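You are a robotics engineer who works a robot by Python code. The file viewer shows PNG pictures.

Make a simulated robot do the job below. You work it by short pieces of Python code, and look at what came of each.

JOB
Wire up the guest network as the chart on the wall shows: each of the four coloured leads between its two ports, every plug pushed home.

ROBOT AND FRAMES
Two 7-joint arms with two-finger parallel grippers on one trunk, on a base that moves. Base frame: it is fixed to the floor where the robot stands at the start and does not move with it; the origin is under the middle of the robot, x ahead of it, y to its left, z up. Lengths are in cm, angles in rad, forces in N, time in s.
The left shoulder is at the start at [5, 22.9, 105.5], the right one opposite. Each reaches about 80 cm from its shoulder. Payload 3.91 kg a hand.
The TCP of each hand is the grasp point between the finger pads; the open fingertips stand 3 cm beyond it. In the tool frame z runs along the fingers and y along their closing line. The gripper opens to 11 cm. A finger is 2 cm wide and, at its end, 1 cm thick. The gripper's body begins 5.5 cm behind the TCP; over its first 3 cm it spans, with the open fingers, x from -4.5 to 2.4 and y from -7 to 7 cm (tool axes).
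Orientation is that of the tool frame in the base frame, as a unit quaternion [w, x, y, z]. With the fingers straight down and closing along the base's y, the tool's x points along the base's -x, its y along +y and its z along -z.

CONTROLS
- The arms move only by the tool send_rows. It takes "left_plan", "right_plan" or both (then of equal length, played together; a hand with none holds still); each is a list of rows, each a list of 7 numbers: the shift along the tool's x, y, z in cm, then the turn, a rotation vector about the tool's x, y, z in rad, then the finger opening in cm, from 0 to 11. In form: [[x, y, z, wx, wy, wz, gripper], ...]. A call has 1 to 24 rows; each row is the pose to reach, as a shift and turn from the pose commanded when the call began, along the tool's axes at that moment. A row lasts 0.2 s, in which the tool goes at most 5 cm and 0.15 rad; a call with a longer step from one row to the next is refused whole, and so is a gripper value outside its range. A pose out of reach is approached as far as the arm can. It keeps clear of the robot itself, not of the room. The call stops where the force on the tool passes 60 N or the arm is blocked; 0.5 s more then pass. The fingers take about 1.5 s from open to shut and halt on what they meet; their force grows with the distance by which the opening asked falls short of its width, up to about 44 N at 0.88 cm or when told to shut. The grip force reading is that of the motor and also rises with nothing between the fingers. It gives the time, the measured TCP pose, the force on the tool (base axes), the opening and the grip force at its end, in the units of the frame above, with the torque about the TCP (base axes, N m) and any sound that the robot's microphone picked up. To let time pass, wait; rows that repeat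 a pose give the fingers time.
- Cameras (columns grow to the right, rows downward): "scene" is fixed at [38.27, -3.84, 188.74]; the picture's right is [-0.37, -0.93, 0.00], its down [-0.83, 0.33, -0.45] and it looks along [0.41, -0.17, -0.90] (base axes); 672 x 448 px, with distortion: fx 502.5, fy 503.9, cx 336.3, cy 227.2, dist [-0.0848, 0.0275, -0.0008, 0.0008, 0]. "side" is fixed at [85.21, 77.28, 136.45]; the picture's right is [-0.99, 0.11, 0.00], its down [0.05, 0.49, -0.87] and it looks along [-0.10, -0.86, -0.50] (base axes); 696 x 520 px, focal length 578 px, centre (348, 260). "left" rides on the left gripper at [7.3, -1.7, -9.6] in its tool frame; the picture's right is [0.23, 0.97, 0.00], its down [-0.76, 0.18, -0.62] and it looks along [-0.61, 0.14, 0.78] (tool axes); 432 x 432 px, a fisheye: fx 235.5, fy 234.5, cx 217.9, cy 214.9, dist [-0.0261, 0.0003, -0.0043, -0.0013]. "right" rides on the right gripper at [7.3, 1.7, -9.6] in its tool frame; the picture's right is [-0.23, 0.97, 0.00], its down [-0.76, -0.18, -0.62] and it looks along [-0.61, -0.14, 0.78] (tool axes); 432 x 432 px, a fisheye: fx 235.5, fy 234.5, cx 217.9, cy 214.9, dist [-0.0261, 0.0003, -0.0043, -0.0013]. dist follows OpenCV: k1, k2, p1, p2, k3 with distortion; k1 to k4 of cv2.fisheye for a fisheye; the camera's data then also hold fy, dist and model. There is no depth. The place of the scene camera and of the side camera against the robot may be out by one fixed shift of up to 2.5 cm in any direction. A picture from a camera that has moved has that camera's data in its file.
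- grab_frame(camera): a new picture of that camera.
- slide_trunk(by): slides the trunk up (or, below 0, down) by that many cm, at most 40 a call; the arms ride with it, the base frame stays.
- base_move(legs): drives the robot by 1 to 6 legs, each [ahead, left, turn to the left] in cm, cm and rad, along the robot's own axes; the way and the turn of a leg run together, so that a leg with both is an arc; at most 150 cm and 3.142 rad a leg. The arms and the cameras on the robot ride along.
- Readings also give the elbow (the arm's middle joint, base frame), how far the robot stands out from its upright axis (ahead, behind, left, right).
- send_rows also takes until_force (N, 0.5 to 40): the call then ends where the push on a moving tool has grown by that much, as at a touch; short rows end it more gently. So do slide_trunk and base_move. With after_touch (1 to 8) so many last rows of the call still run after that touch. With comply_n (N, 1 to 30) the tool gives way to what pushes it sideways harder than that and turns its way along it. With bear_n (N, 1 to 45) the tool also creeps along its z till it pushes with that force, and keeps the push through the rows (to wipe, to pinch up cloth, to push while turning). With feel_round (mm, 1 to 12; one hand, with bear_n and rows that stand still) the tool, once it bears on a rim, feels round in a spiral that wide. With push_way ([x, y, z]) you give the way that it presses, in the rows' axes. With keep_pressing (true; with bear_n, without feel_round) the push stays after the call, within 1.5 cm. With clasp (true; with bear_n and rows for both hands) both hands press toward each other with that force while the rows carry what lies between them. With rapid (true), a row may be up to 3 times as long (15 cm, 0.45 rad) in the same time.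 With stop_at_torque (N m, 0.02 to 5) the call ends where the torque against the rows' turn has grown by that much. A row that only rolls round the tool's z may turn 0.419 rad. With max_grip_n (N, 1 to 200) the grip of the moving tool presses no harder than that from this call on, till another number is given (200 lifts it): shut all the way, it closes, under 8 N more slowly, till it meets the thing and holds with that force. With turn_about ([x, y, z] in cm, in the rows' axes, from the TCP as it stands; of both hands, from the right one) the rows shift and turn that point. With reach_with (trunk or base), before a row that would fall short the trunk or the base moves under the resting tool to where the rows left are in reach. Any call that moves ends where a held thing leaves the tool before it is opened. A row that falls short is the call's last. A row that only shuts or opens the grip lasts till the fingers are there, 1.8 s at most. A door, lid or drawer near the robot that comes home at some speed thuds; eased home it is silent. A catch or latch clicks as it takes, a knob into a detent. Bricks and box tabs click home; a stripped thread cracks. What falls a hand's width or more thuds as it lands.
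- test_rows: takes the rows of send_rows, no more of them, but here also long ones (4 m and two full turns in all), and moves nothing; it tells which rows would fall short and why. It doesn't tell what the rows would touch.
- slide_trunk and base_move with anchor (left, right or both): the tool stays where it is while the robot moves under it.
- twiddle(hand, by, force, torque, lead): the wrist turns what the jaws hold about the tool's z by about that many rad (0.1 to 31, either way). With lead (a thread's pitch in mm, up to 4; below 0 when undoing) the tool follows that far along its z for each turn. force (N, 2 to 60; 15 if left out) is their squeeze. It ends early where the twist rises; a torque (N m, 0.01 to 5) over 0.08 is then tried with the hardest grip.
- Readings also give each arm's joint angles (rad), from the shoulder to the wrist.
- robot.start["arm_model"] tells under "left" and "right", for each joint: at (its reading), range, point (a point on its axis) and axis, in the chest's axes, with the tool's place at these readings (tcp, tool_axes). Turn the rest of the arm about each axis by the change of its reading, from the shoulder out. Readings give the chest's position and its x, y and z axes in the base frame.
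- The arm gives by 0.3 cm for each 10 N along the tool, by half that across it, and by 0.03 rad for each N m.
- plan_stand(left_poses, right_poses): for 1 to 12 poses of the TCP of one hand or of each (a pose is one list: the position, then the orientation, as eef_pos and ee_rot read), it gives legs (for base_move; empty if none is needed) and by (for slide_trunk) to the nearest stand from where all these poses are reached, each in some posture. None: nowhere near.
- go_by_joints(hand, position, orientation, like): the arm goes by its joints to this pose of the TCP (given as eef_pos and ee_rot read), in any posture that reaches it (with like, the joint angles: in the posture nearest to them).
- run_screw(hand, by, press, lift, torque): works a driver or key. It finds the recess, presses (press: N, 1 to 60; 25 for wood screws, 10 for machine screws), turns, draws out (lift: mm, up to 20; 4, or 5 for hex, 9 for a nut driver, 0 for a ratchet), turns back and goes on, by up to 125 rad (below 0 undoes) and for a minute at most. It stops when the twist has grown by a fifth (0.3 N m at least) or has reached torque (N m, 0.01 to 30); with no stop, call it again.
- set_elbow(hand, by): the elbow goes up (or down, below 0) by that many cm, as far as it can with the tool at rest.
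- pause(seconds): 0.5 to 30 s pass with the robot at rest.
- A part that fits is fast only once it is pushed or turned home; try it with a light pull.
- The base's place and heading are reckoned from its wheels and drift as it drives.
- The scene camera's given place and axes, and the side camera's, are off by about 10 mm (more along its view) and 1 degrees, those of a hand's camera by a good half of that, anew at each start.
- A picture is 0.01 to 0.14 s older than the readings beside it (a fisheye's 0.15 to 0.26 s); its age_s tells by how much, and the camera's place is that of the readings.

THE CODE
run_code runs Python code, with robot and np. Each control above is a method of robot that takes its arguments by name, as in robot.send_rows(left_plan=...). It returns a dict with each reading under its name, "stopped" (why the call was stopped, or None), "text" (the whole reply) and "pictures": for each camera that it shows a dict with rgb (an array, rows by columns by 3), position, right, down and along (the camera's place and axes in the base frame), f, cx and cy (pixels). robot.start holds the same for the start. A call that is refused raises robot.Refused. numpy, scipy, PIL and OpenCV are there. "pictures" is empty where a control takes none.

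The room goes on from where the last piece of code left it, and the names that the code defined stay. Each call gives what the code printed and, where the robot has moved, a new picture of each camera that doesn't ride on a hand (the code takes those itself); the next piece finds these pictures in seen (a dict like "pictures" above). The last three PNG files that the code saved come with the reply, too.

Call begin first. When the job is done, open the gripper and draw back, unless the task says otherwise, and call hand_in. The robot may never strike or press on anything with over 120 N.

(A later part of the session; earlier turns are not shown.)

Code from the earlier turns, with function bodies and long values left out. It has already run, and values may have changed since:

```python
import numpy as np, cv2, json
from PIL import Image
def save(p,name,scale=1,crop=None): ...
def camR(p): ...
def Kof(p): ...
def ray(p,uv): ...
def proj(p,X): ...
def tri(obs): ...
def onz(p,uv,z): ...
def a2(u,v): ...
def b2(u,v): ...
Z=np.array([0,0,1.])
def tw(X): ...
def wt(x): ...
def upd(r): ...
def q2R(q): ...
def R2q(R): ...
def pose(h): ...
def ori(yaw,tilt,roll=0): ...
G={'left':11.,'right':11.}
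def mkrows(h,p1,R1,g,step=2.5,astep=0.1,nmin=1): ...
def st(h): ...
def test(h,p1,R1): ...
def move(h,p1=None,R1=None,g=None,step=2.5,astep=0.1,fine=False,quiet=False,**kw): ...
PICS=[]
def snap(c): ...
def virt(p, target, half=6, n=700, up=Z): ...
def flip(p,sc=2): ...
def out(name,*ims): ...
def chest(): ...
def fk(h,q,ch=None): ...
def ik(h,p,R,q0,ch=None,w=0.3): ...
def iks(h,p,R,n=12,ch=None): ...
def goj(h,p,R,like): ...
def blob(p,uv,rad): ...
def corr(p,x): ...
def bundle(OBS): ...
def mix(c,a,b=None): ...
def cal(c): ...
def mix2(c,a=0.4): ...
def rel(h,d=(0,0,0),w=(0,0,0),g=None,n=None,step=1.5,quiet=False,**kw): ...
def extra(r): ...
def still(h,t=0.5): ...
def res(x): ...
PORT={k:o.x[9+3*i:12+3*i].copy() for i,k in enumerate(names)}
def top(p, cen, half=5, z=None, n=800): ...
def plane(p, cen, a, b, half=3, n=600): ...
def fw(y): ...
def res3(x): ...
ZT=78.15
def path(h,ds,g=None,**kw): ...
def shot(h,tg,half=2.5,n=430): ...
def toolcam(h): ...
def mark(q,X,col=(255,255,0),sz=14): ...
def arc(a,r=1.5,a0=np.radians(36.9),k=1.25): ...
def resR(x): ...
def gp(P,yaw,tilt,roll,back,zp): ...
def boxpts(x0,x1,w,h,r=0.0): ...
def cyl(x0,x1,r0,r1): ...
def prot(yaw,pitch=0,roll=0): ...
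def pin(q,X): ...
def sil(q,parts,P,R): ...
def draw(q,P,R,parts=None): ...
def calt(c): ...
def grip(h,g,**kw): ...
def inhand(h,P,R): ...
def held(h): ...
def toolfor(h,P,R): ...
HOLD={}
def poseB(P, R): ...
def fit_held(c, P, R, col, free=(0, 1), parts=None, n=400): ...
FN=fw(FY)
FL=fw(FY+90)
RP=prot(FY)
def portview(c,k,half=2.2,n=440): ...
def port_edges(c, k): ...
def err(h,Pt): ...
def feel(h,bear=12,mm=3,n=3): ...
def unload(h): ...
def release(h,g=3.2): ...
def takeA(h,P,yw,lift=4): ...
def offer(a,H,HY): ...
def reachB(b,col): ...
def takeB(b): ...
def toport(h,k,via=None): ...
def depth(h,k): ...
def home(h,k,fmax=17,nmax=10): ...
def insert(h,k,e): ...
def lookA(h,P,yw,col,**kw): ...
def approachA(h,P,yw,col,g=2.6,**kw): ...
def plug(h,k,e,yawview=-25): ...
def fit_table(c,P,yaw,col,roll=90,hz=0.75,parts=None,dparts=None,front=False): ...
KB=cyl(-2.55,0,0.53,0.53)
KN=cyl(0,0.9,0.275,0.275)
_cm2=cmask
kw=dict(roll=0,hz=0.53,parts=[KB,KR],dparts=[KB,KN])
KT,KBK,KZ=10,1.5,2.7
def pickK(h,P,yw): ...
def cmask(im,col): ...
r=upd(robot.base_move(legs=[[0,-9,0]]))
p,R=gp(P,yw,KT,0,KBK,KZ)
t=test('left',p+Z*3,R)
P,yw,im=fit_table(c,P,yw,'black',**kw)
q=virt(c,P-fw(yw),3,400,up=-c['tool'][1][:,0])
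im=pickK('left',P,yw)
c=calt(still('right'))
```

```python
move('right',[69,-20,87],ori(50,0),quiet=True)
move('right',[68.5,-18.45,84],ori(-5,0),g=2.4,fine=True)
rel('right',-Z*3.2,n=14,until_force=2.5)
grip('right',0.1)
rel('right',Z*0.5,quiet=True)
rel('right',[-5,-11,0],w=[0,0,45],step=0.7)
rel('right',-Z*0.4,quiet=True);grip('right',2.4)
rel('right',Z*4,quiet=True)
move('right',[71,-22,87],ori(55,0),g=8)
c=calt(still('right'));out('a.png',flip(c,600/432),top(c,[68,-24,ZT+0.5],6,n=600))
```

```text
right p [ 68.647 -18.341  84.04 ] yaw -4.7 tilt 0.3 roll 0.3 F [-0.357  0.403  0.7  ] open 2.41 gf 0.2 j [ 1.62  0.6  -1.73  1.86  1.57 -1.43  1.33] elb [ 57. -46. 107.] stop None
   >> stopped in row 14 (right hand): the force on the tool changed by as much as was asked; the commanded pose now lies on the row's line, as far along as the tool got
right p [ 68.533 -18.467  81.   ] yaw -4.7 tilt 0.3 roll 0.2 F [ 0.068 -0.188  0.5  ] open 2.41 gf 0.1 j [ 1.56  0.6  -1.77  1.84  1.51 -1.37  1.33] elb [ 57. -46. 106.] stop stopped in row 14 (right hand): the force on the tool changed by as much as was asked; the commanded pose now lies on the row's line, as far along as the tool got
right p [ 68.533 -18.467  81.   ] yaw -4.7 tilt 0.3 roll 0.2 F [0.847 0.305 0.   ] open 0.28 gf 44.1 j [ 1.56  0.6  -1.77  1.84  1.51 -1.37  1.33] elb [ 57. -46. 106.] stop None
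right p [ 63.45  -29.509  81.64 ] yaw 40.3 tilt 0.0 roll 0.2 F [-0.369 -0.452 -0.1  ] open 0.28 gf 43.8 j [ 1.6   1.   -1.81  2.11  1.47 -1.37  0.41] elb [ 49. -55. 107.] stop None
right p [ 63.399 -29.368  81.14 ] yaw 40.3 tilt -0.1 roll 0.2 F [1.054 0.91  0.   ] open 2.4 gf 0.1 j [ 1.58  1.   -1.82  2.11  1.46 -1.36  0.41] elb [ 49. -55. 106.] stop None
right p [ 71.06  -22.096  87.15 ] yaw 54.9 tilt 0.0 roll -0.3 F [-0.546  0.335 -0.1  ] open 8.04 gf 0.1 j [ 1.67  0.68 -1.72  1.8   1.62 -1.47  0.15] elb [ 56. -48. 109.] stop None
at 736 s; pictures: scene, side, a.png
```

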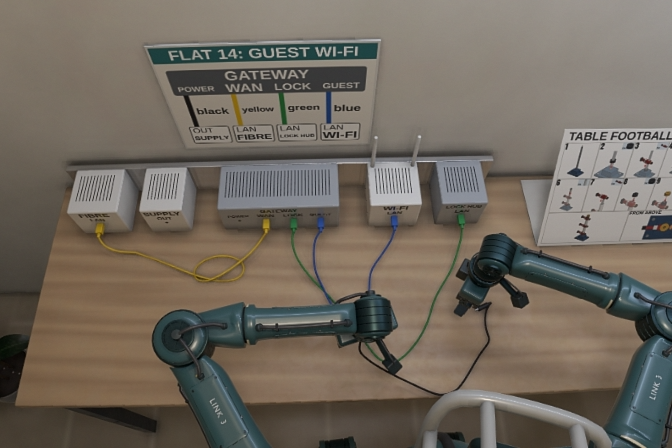

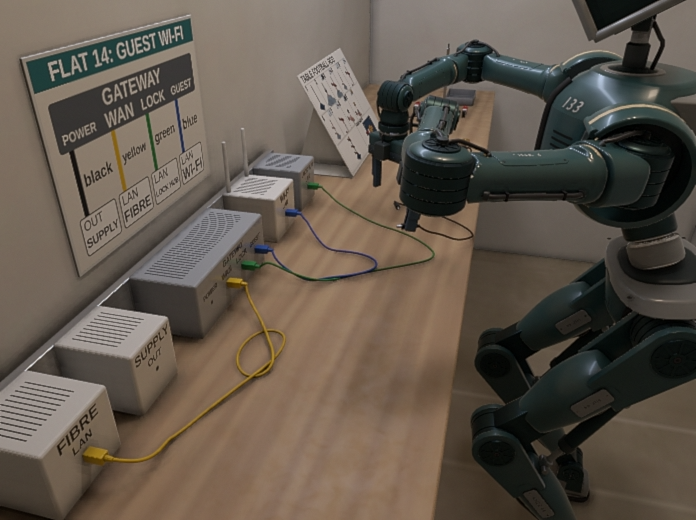

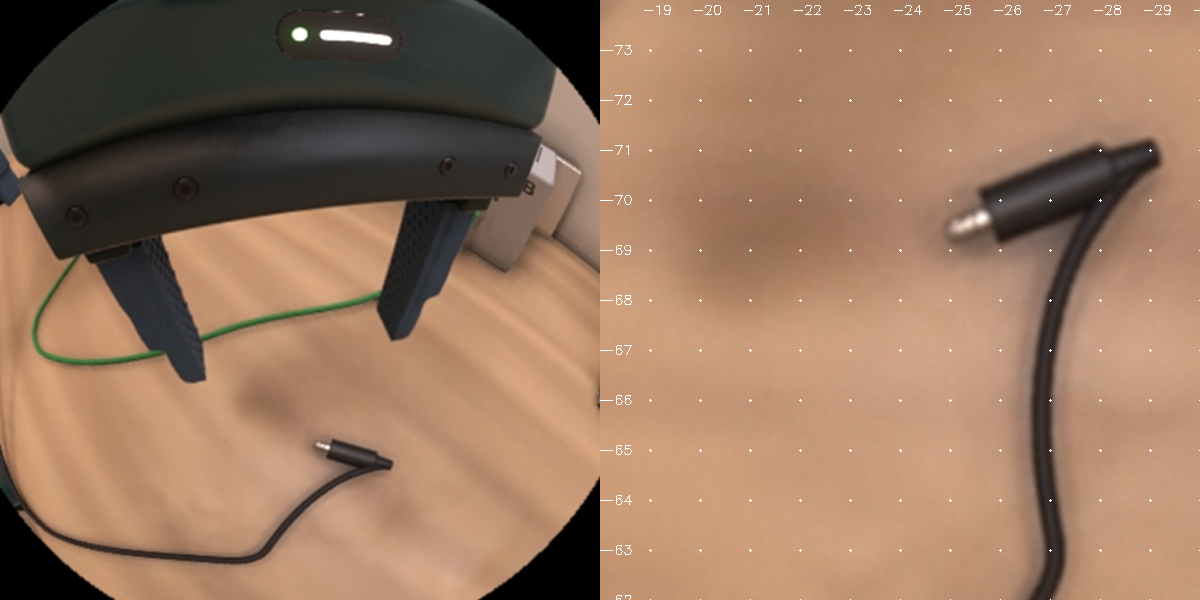

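```python
P=np.array([69.72,-25.8,ZT+.53]);yw=112
p,R=gp(P,yw,0,0,-1.1,2.6)
move('right',p+Z*2.5,R,g=1.9,fine=True)
c=calt(still('right'));q=virt(c,P,3,400,up=-c['tool'][1][:,0]);im0=draw(q,P,prot(yw),[KB,KN])
P,yw,im=fit_table(c,P,yw,'black',front=True,**kw);out('a.png',im0,im)
```

```text
right p [ 69.227 -24.86   83.73 ] yaw 112.0 tilt -0.0 roll -0.2 F [-0.06  -0.128  0.5  ] open 1.87 gf 0.1 j [ 1.63  0.78 -1.75  1.88  1.57 -1.42 -0.86] elb [ 54. -50. 107.] stop None
plug [ 69.663 -25.886  78.68 ] yaw 109.6 cost 0.04
at 740 s; pictures: scene, side, a.png
```

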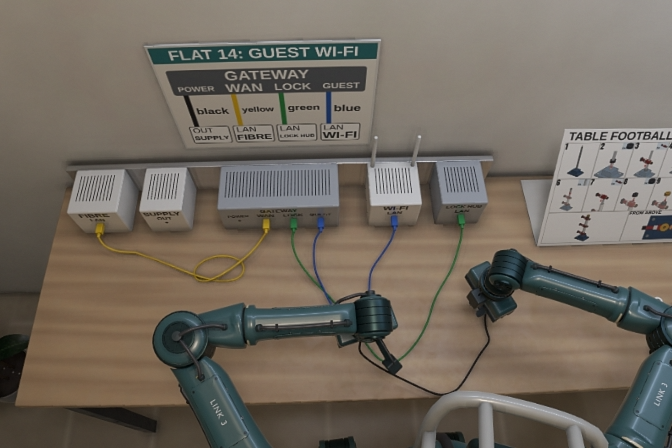

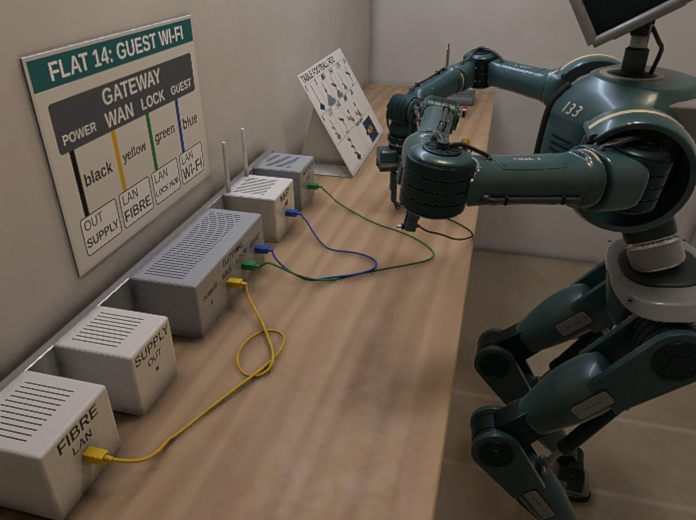

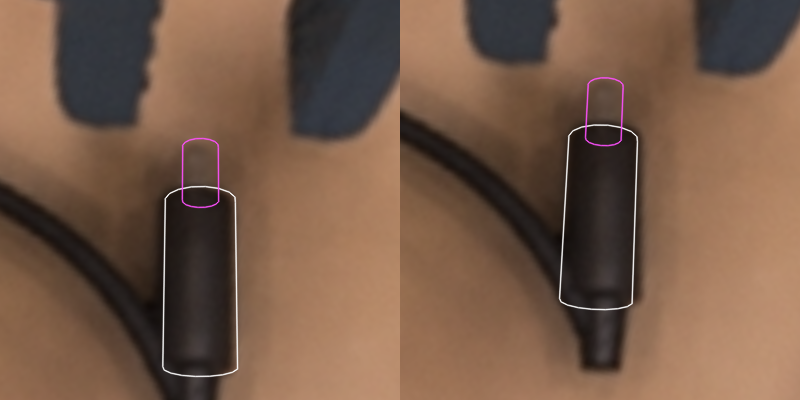

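```python
yw=111;p,R=gp(P,yw,0,0,-1.1,2.6)
move('right',p+Z*0.3,R,step=0.6,quiet=True)
rel('right',-Z*0.9,n=9,until_force=2.5)
HOLD['right']=(inhand('right',P,np.eye(3))[0]*[1,0,1],ori(0,0).T);print(HOLD['right'][0])
grip('right',1.3);grip('right',0,max_grip_n=25)
rel('right',Z*1.5,step=0.5,quiet=True)
move('right',*toolfor('right',[73,-26,80.2],prot(60)),step=0.7,astep=0.08,quiet=True)
move('right',*toolfor('right',[75,-28,80.2],prot(0)),step=0.7,astep=0.08)
im0=flip(still('right'),1)
rel('right',-Z*2.2,n=14,until_force=2.5);grip('right',2.4)
rel('right',Z*4,quiet=True);rel('right',[1,0,0],g=6)
c=calt(still('right'));out('a.png',im0,flip(c,1),top(c,[74,-28,ZT+0.5],5,n=432))
```

```text
>> stopped in row 8 (right hand): the force on the tool changed by as much as was asked; the commanded pose now lies on the row's line, as far along as the tool got
right p [ 69.446 -24.728  81.01 ] yaw 110.9 tilt 0.1 roll -0.1 F [ 0.256 -0.121  0.6  ] open 1.87 gf 0.2 j [ 1.58  0.77 -1.77  1.87  1.52 -1.38 -0.84] elb [ 54. -50. 106.] stop stopped in row 8 (right hand): the force on the tool changed by as much as was asked; the commanded pose now lies on the row's line, as far along as the tool got
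[1.162 0.    2.328]
right p [ 69.446 -24.728  81.01 ] yaw 110.9 tilt 0.1 roll -0.1 F [0.309 0.324 0.7  ] open 1.26 gf 0.0 j [ 1.58  0.77 -1.77  1.87  1.52 -1.38 -0.84] elb [ 54. -50. 106.] stop None
right p [ 69.446 -24.728  81.01 ] yaw 111.1 tilt 0.1 roll -0.1 F [-0.801  0.456 -0.1  ] open 0.42 gf 34.9 j [ 1.57  0.77 -1.77  1.87  1.52 -1.38 -0.84] elb [ 54. -50. 106.] stop None
right p [ 76.176 -28.078  82.58 ] yaw -0.5 tilt 0.4 roll 0.4 F [-0.248 -0.196 -0.3  ] open 0.43 gf 26.8 j [ 1.58  0.72 -1.72  1.58  1.57 -1.42  0.86] elb [ 55. -49. 106.] stop None
   >> stopped in row 12 (right hand): the force on the tool changed by as much as was asked; the commanded pose now lies on the row's line, as far along as the tool got
right p [ 76.2   -28.144  80.9  ] yaw -0.4 tilt 0.4 roll 0.4 F [-0.196  0.248  0.4  ] open 0.43 gf 27.0 j [ 1.55  0.72 -1.73  1.57  1.55 -1.39  0.85] elb [ 55. -49. 105.] stop stopped in row 12 (right hand): the force on the tool changed by as much as was asked; the commanded pose now lies on the row's line, as far along as the tool got
right p [ 76.2   -28.144  80.91 ] yaw -0.4 tilt 0.4 roll 0.4 F [ 0.196 -0.248 -0.5  ] open 2.39 gf 0.1 j [ 1.55  0.72 -1.73  1.57  1.55 -1.39  0.85] elb [ 55. -49. 105.] stop None
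right p [ 77.367 -27.873  85.15 ] yaw -0.4 tilt 0.4 roll 0.4 F [ 0.222 -0.026  0.1  ] open 6.0 gf 0.1 j [ 1.6   0.7  -1.68  1.53  1.6  -1.48  0.83] elb [ 55. -48. 107.] stop None
at 758 s; pictures: scene, side, a.png
```

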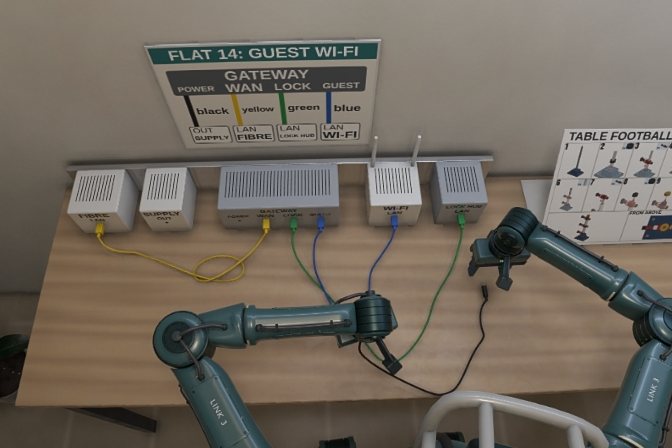

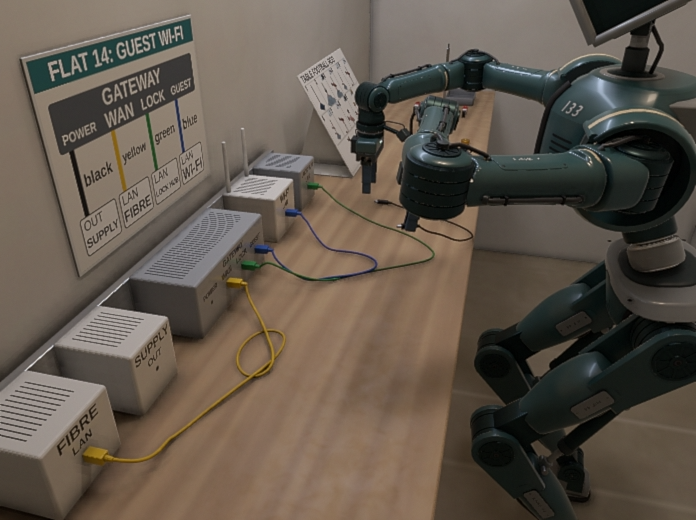

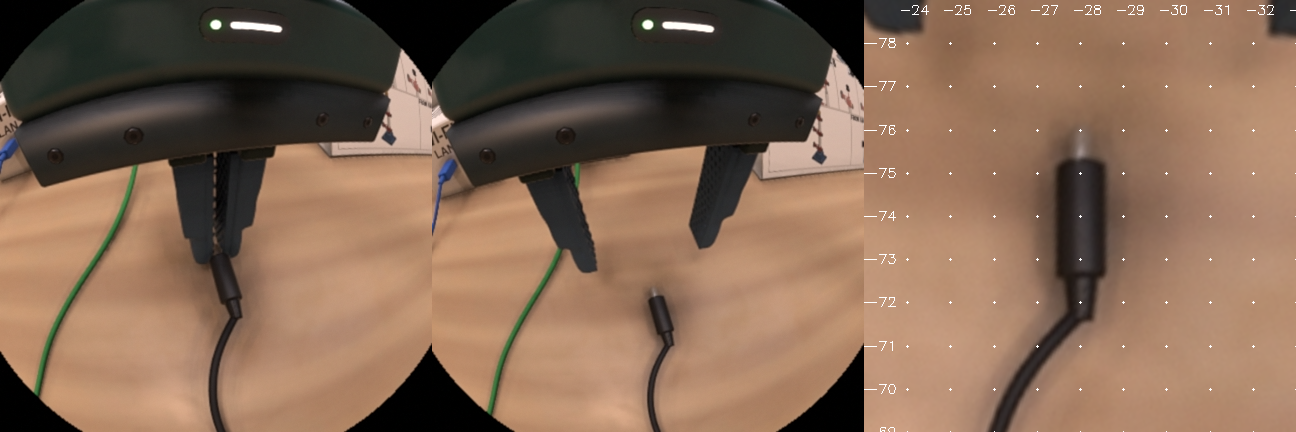

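```python
P,yw,im=fit_table(c,[75.2,-27.85],0,'black',**kw)
im=pickK('right',P,yw);out('a.png',im)
def move2(tl,tr,step=1.5,astep=0.08):
    n=max(len(mkrows('left',*tl,G['left'],step,astep)),len(mkrows('right',*tr,G['right'],step,astep)));assert n<=24
    L=mkrows('left',*tl,G['left'],step,astep,nmin=n);R=mkrows('right',*tr,G['right'],step,astep,nmin=n)
    t=robot.test_rows(left_plan=L,right_plan=R)['text'];assert 'every row' in t,t
    r=upd(robot.send_rows(left_plan=L,right_plan=R));extra(r);st('left');st('right')
move2(toolfor('left',[70,7,101],prot(0)),toolfor('right',[70,-21,101],prot(0)),step=1.2)
```

```text
plug [ 75.145 -28.016  78.68 ] yaw -0.0 cost 0.06
plug [ 75.002 -28.153  78.68 ] yaw -0.0 cost 0.11
   >> stopped in row 8 (right hand): the force on the tool changed by as much as was asked; the commanded pose now lies on the row's line, as far along as the tool got
plug [ 74.981 -28.16   78.68 ] yaw -1.1 cost 0.21
off (fwd,left,up) [-0.08 -0.05  0.2 ] F [-0.967 -0.56   0.1  ]
[-1.432 -0.     2.752]
right p [ 73.095 -28.049  81.15 ] yaw 0.1 tilt 10.0 roll -0.1 F [-0.248 -0.196  0.6  ] open 1.62 gf 0.1 j [ 1.55  0.85 -1.74  1.86  1.35 -1.31  1.04] elb [ 53. -52. 105.] stop None
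right p [ 73.098 -28.058  81.15 ] yaw 0.1 tilt 10.0 roll -0.1 F [ 0.523  0.613 -0.1  ] open 1.05 gf 44.4 j [ 1.55  0.85 -1.74  1.86  1.35 -1.31  1.04] elb [ 52. -52. 105.] stop None
left p [ 68.164   6.968 103.42 ] yaw -0.1 tilt 10.2 roll -0.2 F [ 0.553 -0.651  0.5  ] open 1.06 gf 43.5 j [ 1.86  0.69 -1.39  1.9   1.74 -1.78  1.24] elb [ 55.  34. 114.] stop None
right p [ 68.147 -21.029 103.45 ] yaw 0.1 tilt 10.0 roll -0.1 F [ 1.118 -0.448 -0.2  ] open 1.05 gf 43.9 j [ 1.95  0.69 -1.5   1.89  1.79 -1.72  1.22] elb [ 54. -48. 115.] stop None
at 772 s; pictures: scene, side, a.png
```

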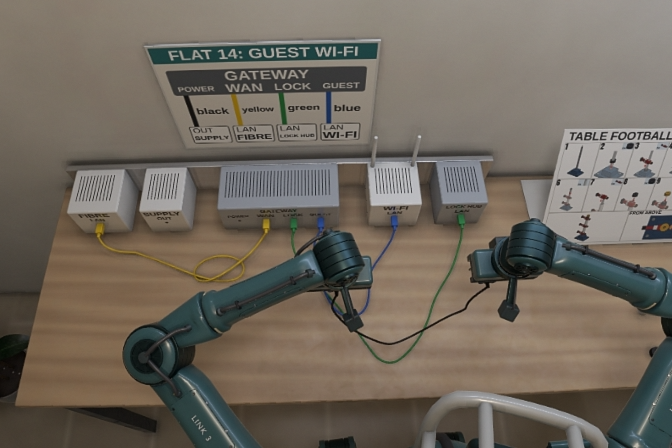

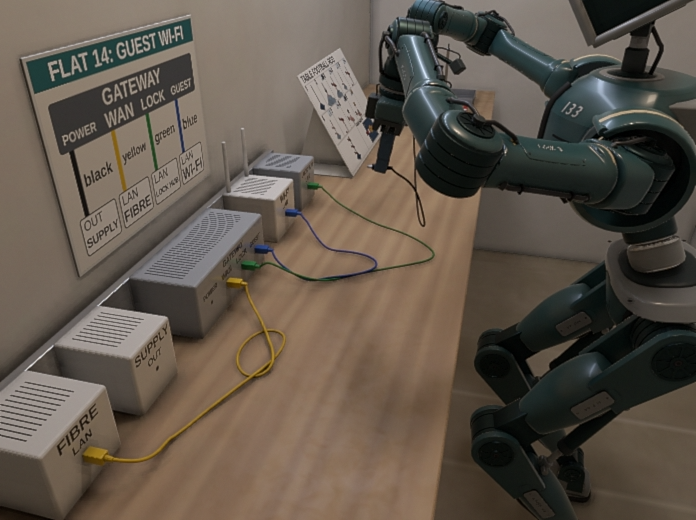

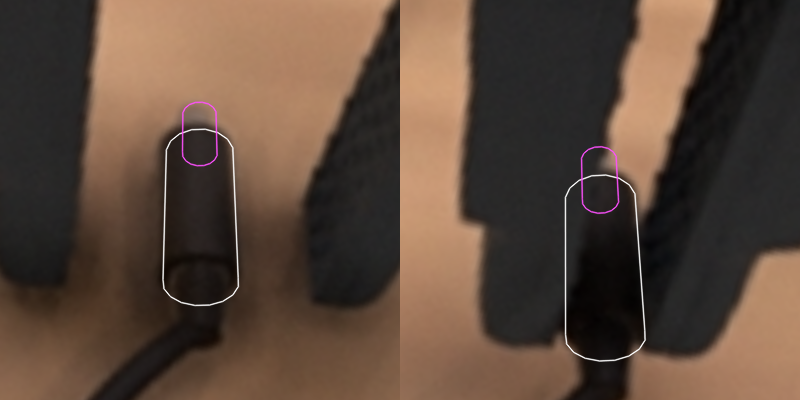

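```python
r=upd(robot.base_move(legs=[[1,44,0]]));extra(r);print(chest())
move2(toolfor('left',[72,50,91],RP),toolfor('right',[72,24,91],RP),step=1.0)
move2(toolfor('left',[84,49,86],RP),toolfor('right',[84,24,87],RP),step=1.0)
cl=calt(still('left'));cr=calt(snap('right'))
out('a.png',flip(cl,1.4),flip(cr,1.4))
```

```text
(array([ 26.97 ,  36.586, 106.   ]), array([[ 1.   ,  0.005,  0.   ],
       [-0.005,  1.   , -0.   ],
       [-0.   ,  0.   ,  1.   ]]))
left p [70.009 50.034 93.55 ] yaw -1.0 tilt 10.2 roll -0.1 F [-0.399  0.813 -1.1  ] open 1.06 gf 43.3 j [ 1.7   0.72 -1.51  1.99  1.55 -1.61  1.26] elb [ 57.  78. 109.] stop None
right p [70.037 24.04  93.67 ] yaw -1.3 tilt 9.9 roll 0.1 F [-0.403 -0.357  0.7  ] open 1.05 gf 44.2 j [ 1.79  0.67 -1.62  1.97  1.6  -1.54  1.31] elb [ 57.  -4. 111.] stop None
left p [82.063 48.96  88.52 ] yaw -1.4 tilt 10.1 roll -0.1 F [0.41  0.041 0.1  ] open 1.06 gf 43.9 j [ 1.59  0.5  -1.56  1.46  1.44 -1.49  0.94] elb [ 60.  73. 107.] stop None
right p [82.352 24.133 89.3  ] yaw -1.2 tilt 10.3 roll -0.1 F [-0.527  0.873  0.3  ] open 1.05 gf 44.0 j [ 1.68  0.48 -1.67  1.45  1.52 -1.44  0.99] elb [ 60.   1. 109.] stop None
at 783 s; pictures: scene, side, a.png
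```

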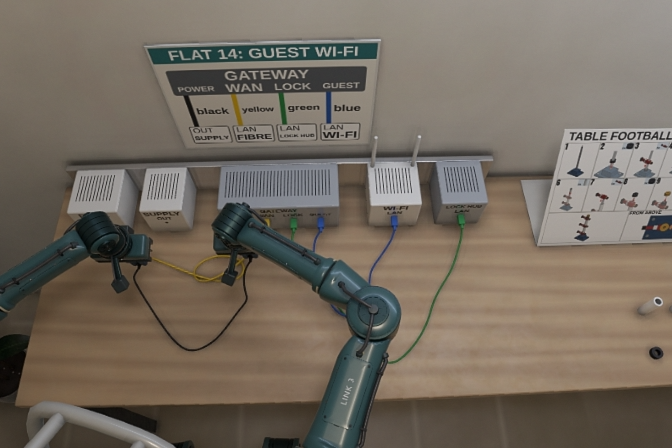

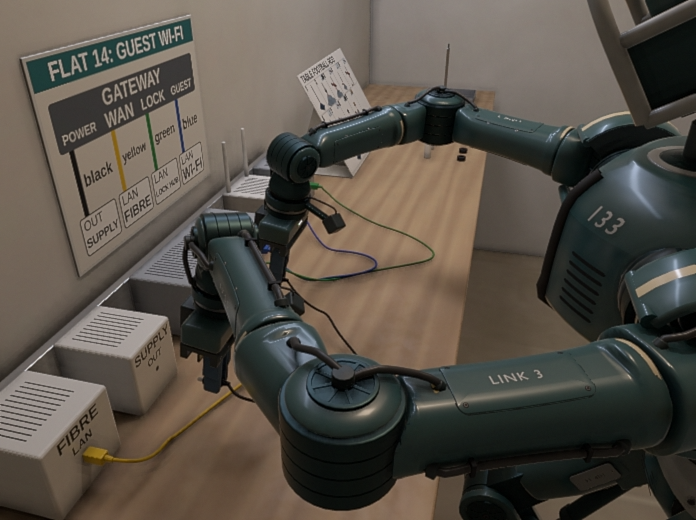

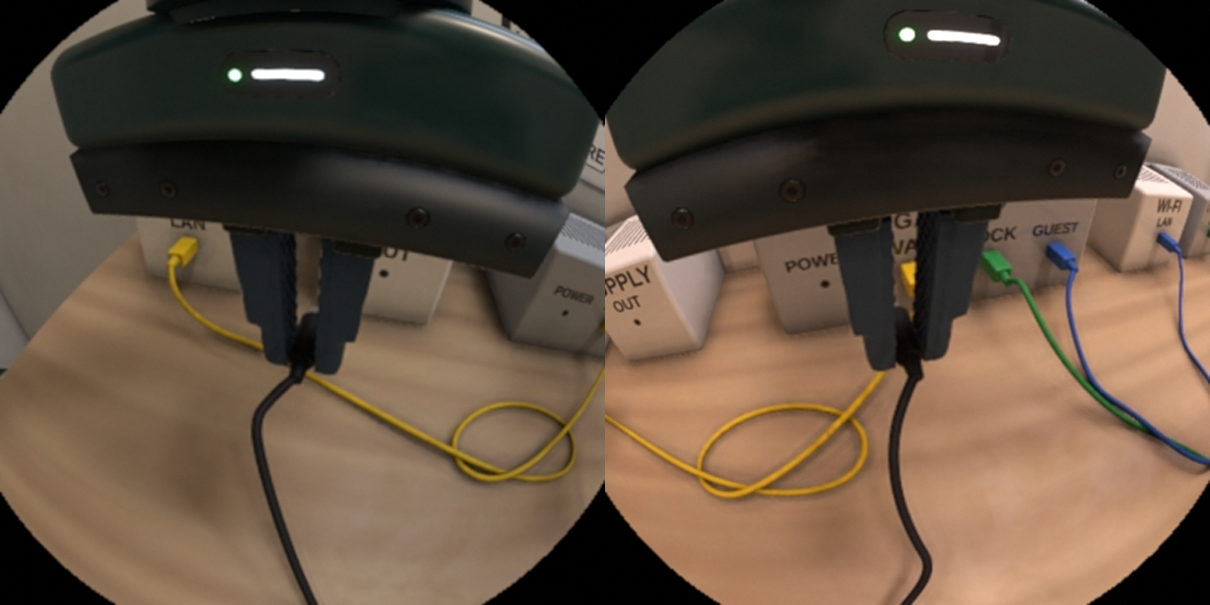

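```python
def hole(c,k,seed=None):
    uv=proj(c,PORT[k]) if seed is None else seed
    D=np.linalg.norm(PORT[k]-c['position']);return blob(c,uv,235/D*0.42+1.0)
f=lambda x,y:(431-x/1.4,431-y/1.4)
for k,a,b in[('supply',f(384,273),f(32,322)),('power',f(566,313),f(220,284))]:
    X,e_=tri([(cal(PICS[cl['id']]),hole(cl,k,a)),(cal(PICS[cr['id']]),hole(cr,k,b))]);print(k,X,e_,PORT[k])
    PORT[k]=np.array([X[0],X[1],82.78])
NL=0.9
def portviewK(c,k,half=1.8,n=400):
    Ph,Rh=held(c['cam']);q=virt(c,PORT[k],half,n);q['rgb']=np.clip(q['rgb']*1.6,0,255).astype(np.uint8);im=draw(q,Ph,Rh,[KB,KN])
    a=np.linspace(0,6.28,24);ring=PORT[k]+0.3*(np.cos(a)[:,None]*FL+np.sin(a)[:,None]*Z)
    cv2.polylines(im,[np.round(pin(q,ring)*16).astype(np.int32)],True,(255,255,0),1,cv2.LINE_AA,4);return np.hstack([q['rgb'],im])
move('left',*toolfor('left',PORT['supply']-FN*(NL+1.5)-FL*0.8,RP),step=1,fine=True)
c=calt(still('left'));cr=calt(snap('right'));Ph,Rh=held('left')
out('a.png',portviewK(c,'supply'),draw(virt(cr,Ph,2.5,400),Ph,Rh,[KB,KN]))
```

```text
supply [93.537 44.98  82.909] [np.float64(0.05289944676725631), np.float64(0.052899446767250384)] [93.389 45.307 82.828]
power [93.154 27.635 82.826] [np.float64(0.05424923536948349), np.float64(0.054249235369471044)] [92.969 28.102 82.771]
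left p [89.346 44.342 85.27 ] yaw -1.3 tilt 9.5 roll 0.1 F [0.625 0.331 0.6  ] open 1.06 gf 43.7 j [ 1.52  0.19 -1.55  0.94  1.41 -1.43  0.74] elb [ 63.  63. 104.] stop None
at 786 s; pictures: scene, side, a.png
```

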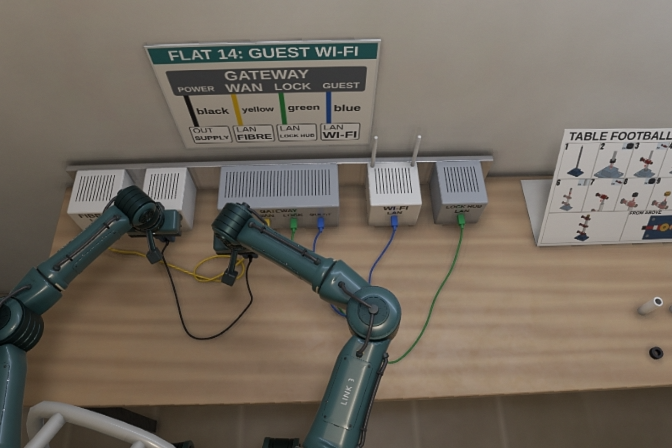

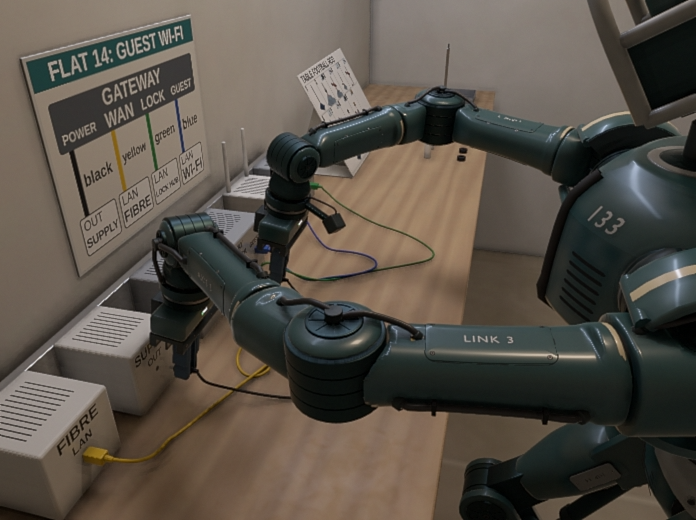

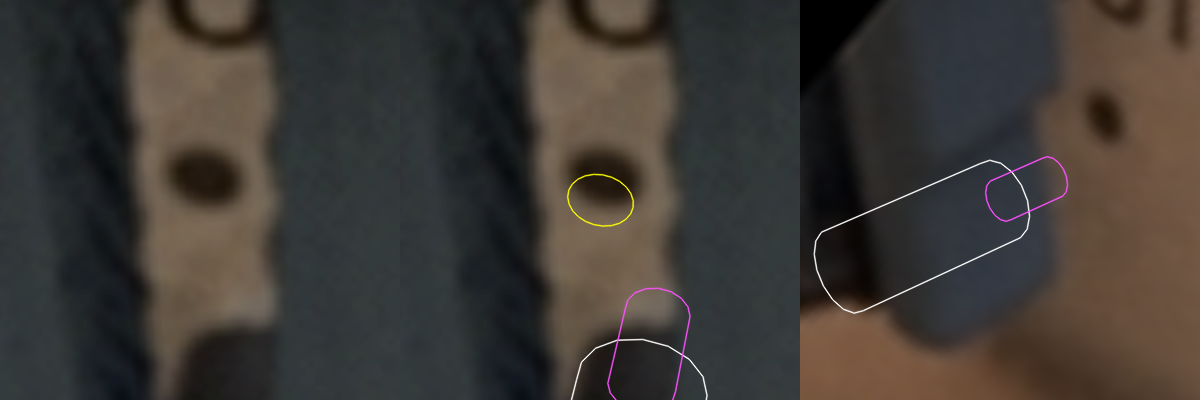

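```python
def aimK(c,k):
    q=virt(c,PORT[k],1.8,400);g=cv2.GaussianBlur(q['rgb'].astype(np.float32)[...,0],(0,0),3)
    ring=cv2.GaussianBlur(g,(0,0),12)-cv2.GaussianBlur(g,(0,0),24)
    sub=ring[150:250,165:235];y,x=np.unravel_index(np.argmin(sub),sub.shape);uv=np.array([x+165.,y+150.])
    yy,xx=np.mgrid[0:400,0:400]
    for i in range(3):
        m=((xx-uv[0])/44)**2+((yy-uv[1])/38)**2<1;lo,hi=np.percentile(g[m],[5,92]);w=np.clip(((hi-g)/(hi-lo)-0.3)/0.4,0,1)*m;uv=np.array([(w*xx).sum(),(w*yy).sum()])/w.sum()
    d=ray(q,uv);X=q['position']+d*((PORT[k]-q['position'])@FN)/(d@FN);print('hole px',uv,'offset',X-PORT[k]);return err(c['cam'],X)
e=aimK(c,'supply')
rel('left',FN*(e[0]-0.35)+FL*e[1]+Z*(e[2]-0.05),step=0.5)
c=calt(still('left'));im0=portviewK(c,'supply')
r=feel('left',9,3);print('depth %.2f'%depth('left','supply'))
c=calt(still('left'));err('left',PORT['supply']);out('a.png',im0,portviewK(c,'supply'))
```

```text
hole px [204.438 177.02 ] offset [-0.001 -0.04   0.271]
tip to port (fwd,left,up) [1.386 0.681 0.262] ypr [0.1 0.5 0.1]
left p [90.303 44.93  85.45 ] yaw -1.3 tilt 9.5 roll 0.1 F [-0.207 -0.606  0.2  ] open 1.06 gf 44.3 j [ 1.53  0.17 -1.54  0.87  1.42 -1.43  0.68] elb [ 63.  63. 105.] stop None
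   >> the left tool went since the first touch: [0.23, -0.13, 0.0]
   >> stopped in row 3 (left hand): it sank and bears again, or is held from two sides; the commanded pose is now the measured one
left p [91.323 44.989 85.45 ] yaw -1.0 tilt 8.8 roll 0.8 F [-3.21   0.652  1.6  ] open 1.06 gf 43.4 j [ 1.52  0.12 -1.53  0.74  1.41 -1.44  0.62] elb [ 63.  61. 105.] stop stopped in row 3 (left hand): it sank and bears again, or is held from two sides; the commanded pose is now the measured one
depth 0.54
tip to port (fwd,left,up) [-0.546 -0.007 -0.146] ypr [0.2 0.9 0.9]
at 795 s; pictures: scene, side, a.png
```

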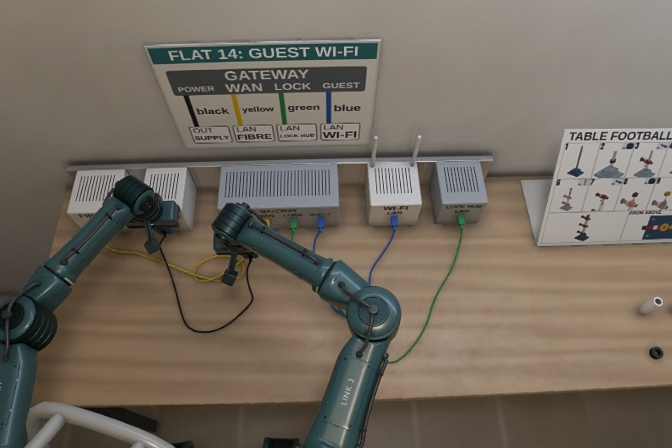

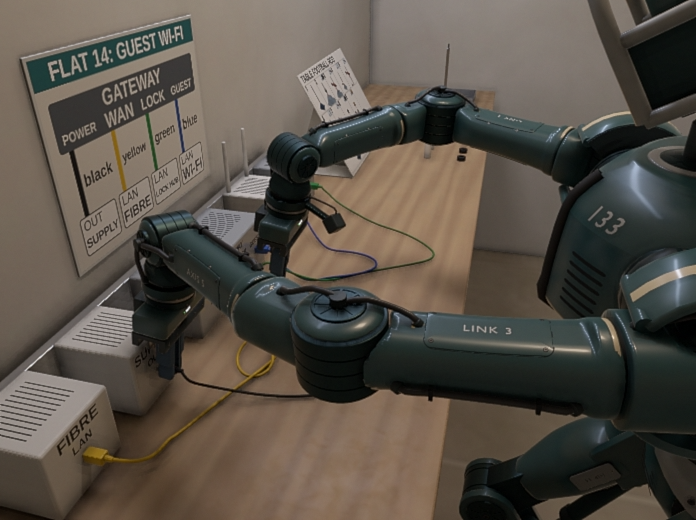

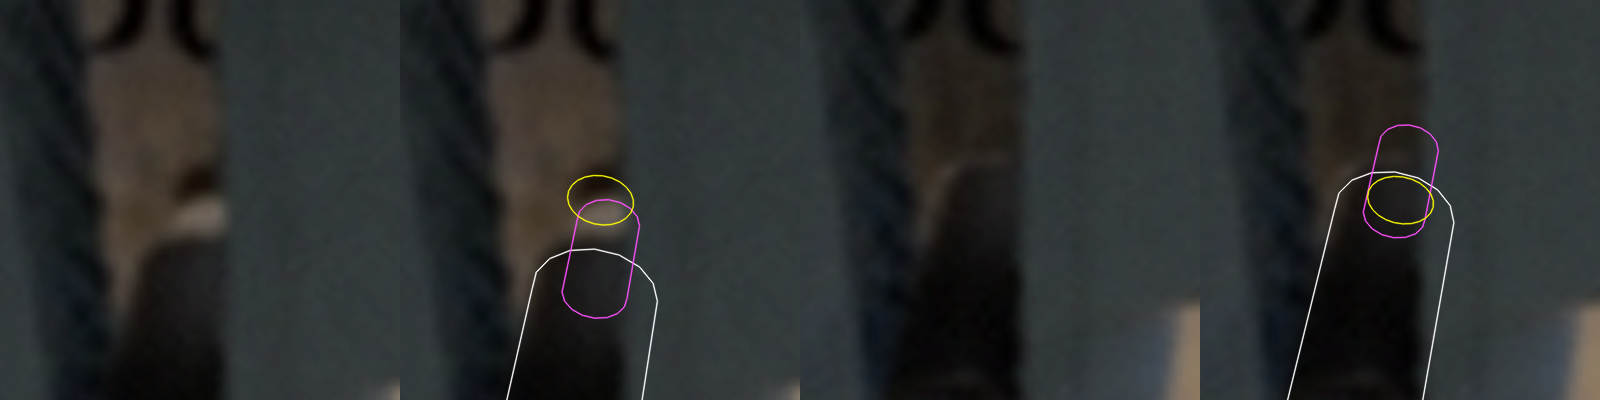

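```python
print(home('left','supply'))
c=calt(still('left'));err('left',PORT['supply']);out('a.png',portviewK(c,'supply'))
```

```text
depth 0.54 F [-5.7  1.7  1.9]
  depth 0.55 F [-8.   1.3  1.9]
  depth 0.56 F [-11.7   2.1   3.2]
  depth 0.54 F [-13.    3.1   2.8]
   >> heard: snap
  depth 0.98 F [-10.4   4.2   1.7]
  depth 0.98 F [-14.5   3.4   4.4]
  depth 0.98 F [-17.8   3.    3.8]
True
tip to port (fwd,left,up) [-0.977 -0.076 -0.147] ypr [0.4 2.  0.8]
at 802 s; pictures: scene, side, a.png
```

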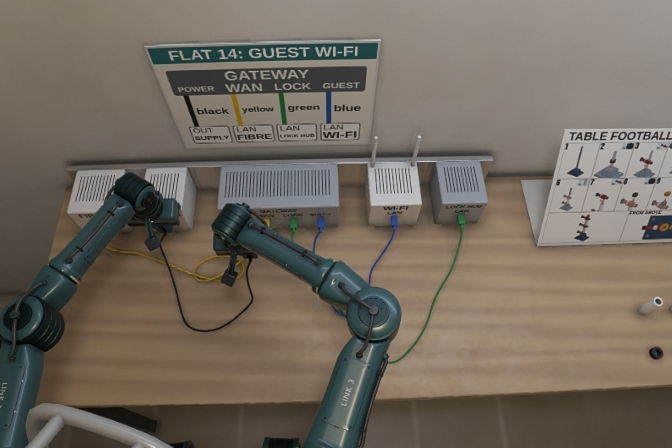

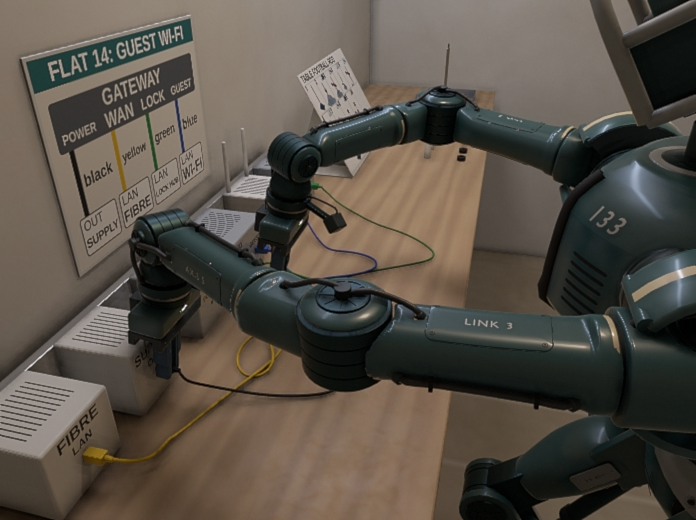

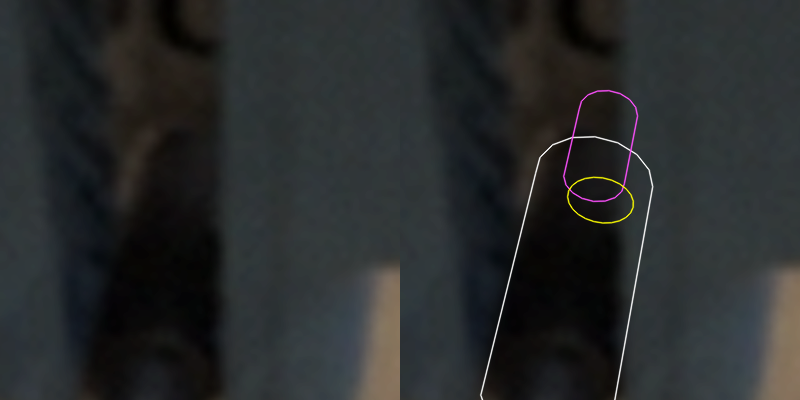

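```python
release('left',2.8)
rel('left',-FN*4+Z*1,g=8,quiet=True);im0=virt(cal(still('left')),PORT['supply'],4,400)['rgb']
move('left',[78,54,95],ori(0,15),quiet=True)
move('right',*toolfor('right',PORT['power']-FN*6+Z*1.5+FL*0.8,RP),step=1,quiet=True)
move('right',*toolfor('right',PORT['power']-FN*(NL+1.5)+FL*0.8,RP),step=1,fine=True)
c=calt(still('right'));e=aimK(c,'power');out('a.png',im0,portviewK(c,'power'))
```

```text
F before opening [-3.173 -0.929 -0.7  ]
left p [91.734 44.882 85.46 ] yaw -1.1 tilt 9.0 roll 0.7 F [-0.538  0.019 -0.4  ] open 2.86 gf 0.0 j [ 1.52  0.09 -1.52  0.69  1.41 -1.44  0.59] elb [ 63.  60. 104.] stop None
left p [91.27  44.991 89.75 ] yaw -1.0 tilt 9.1 roll 0.6 F [0.565 0.203 0.2  ] open 2.86 gf 0.1 j [ 1.58  0.12 -1.48  0.75  1.42 -1.52  0.62] elb [ 63.  61. 107.] stop None
right p [88.894 28.579 85.28 ] yaw -0.6 tilt 9.8 roll 0.0 F [ 0.485 -0.463 -0.1  ] open 1.05 gf 43.4 j [ 1.56  0.19 -1.66  0.96  1.49 -1.37  0.78] elb [ 63.  10. 106.] stop None
hole px [207.584 190.042] offset [-0.002 -0.069  0.104]
tip to port (fwd,left,up) [ 1.495 -0.934  0.055] ypr [0.7 0.2 0. ]
at 814 s; pictures: scene, side, a.png
```

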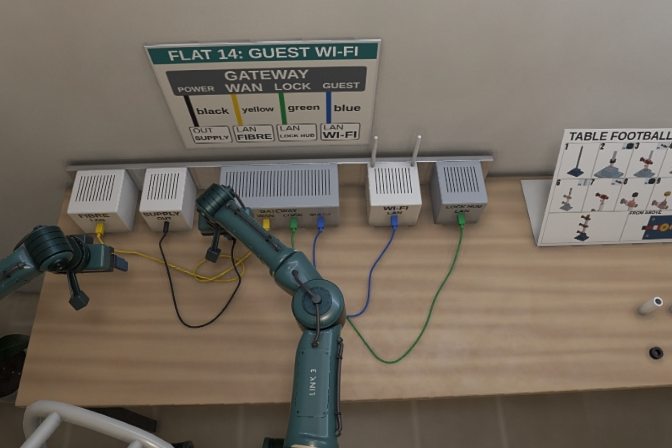

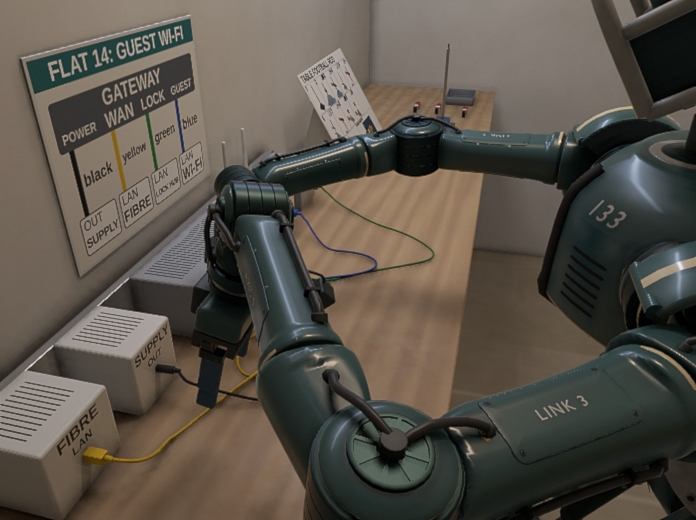

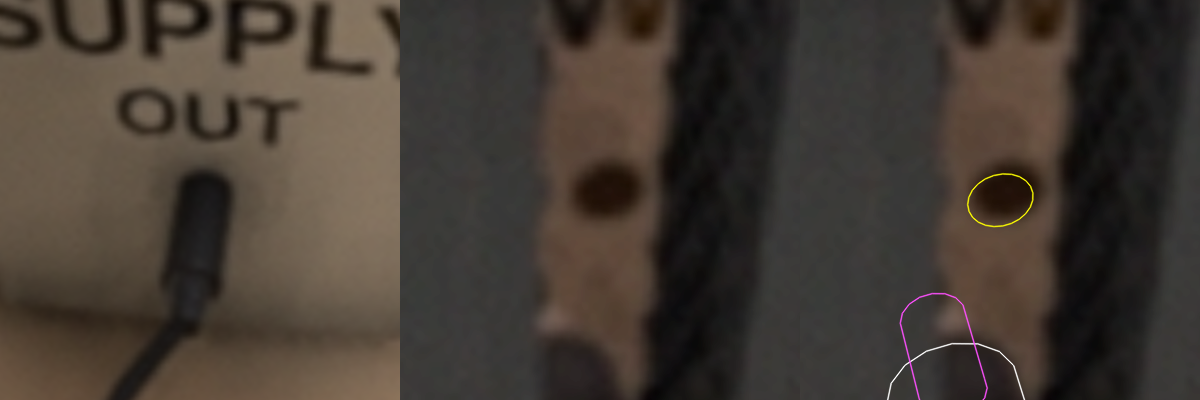

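```python
rel('right',FN*(e[0]-0.35)+FL*e[1]+Z*(e[2]),step=0.5)
r=feel('right',9,3);print('depth %.2f'%depth('right','power'));ok='snap' in r['text']
if depth('right','power')>0.3: ok|=home('right','power')
c=calt(still('right'));err('right',PORT['power']);out('a.png',portviewK(c,'power'));print(ok)
```

```text
right p [89.925 27.632 85.38 ] yaw -0.6 tilt 9.8 roll 0.0 F [-0.594  1.062  0.3  ] open 1.05 gf 44.2 j [ 1.56  0.18 -1.65  0.89  1.5  -1.37  0.73] elb [ 63.  10. 106.] stop None
   >> the right tool went since the first touch: [0.33, -0.14, 0.11]
   >> stopped in row 3 (right hand): it sank and bears again, or is held from two sides; the commanded pose is now the measured one
right p [90.88  27.635 85.52 ] yaw -0.9 tilt 7.4 roll 0.4 F [ 0.14   0.794 -1.   ] open 1.05 gf 43.7 j [ 1.54  0.12 -1.6   0.73  1.5  -1.42  0.63] elb [ 63.  12. 106.] stop stopped in row 3 (right hand): it sank and bears again, or is held from two sides; the commanded pose is now the measured one
depth 0.40
  depth 0.40 F [-2.8 -0.  -2.2]
  depth 0.40 F [-7.6 -0.6 -2.2]
  depth 0.40 F [-11.8  -0.6  -1.4]
   >> heard: snap
  depth 0.64 F [-9.5  0.4 -1.6]
  depth 0.65 F [-9.8 -0.8 -0.9]
  depth 0.74 F [-11.9  -1.6  -2.2]
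  depth 0.75 F [-17.   -1.8  -0.3]
  depth 0.76 F [-18.6  -2.1   0.6]
tip to port (fwd,left,up) [-0.74   0.061  0.069] ypr [0.6 4.  0.3]
True
at 834 s; pictures: scene, side, a.png
```

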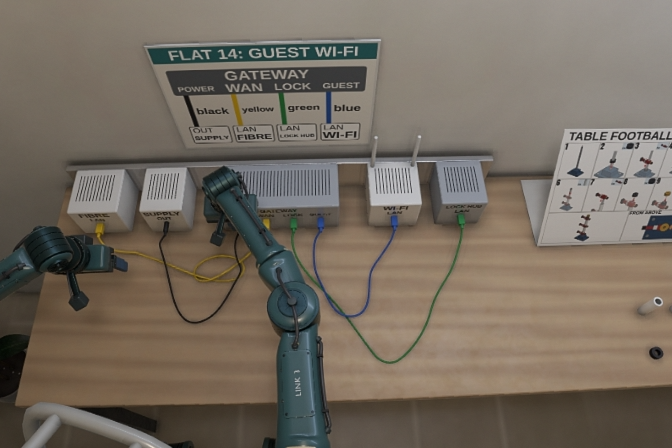

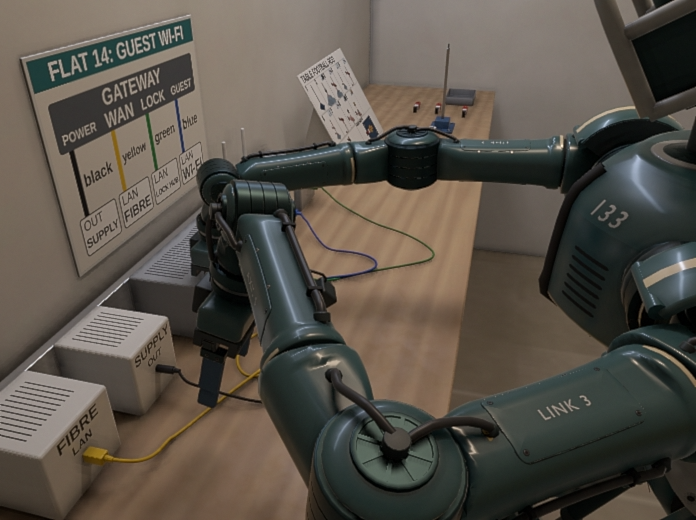

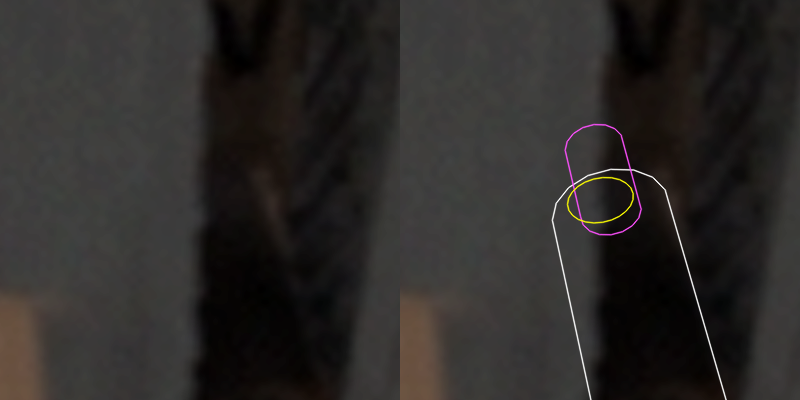

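```python
release('right',2.8)
move('right',[80,22,93],ori(0,0),g=8,quiet=True)
move('left',[76,62,95],ori(-90,0),quiet=True);move('left',[80,62,93],ori(-178,0),quiet=True)
move('right',[78,18,93],ori(90,0),quiet=True);move('right',[80,18,93],ori(178,0),quiet=True)
INS={}
def inspect(h,k):
    R=ori(180 if h=='right' else -180,0);p=np.array([PORT[k][0]-0.7-7.3,PORT[k][1]+(1.7 if h=='right' else -1.7),88.5])
    t=test(h,p,R)
    if 'every row' not in t: print(k,t);return
    move(h,p,R,step=1.5,quiet=True);c=cal(still(h));q=virt(c,PORT[k]-FN*1.0,2.5,400,up=FN)['rgb'].copy()
    cv2.putText(q,k,(5,390),0,0.8,(255,255,255),2);INS[k]=q
for k in('power','wan','lock','guest'):inspect('right',k)
rel('right',[-4,0,4],quiet=True)
for k in('fibre','supply'):inspect('left',k)
rel('left',[-4,8,5],quiet=True)
L=list(INS.values());L+=[L[0]*0]*(6-len(L));Image.fromarray(np.vstack([np.hstack(L[:3]),np.hstack(L[3:])])).save('a.png')
```

```text
F before opening [-5.837  2.046 -0.3  ]
right p [91.227 27.558 85.32 ] yaw -0.9 tilt 7.4 roll 0.4 F [0.753 0.271 0.9  ] open 2.83 gf 0.0 j [ 1.53  0.1  -1.59  0.69  1.49 -1.42  0.61] elb [ 63.  13. 106.] stop None
right p [90.697 27.495 89.99 ] yaw -0.9 tilt 7.5 roll 0.4 F [0.591 0.425 0.3  ] open 2.83 gf 0.1 j [ 1.6   0.13 -1.55  0.76  1.5  -1.5   0.64] elb [ 63.  12. 108.] stop None
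at 871 s; pictures: scene, side, a.png
```

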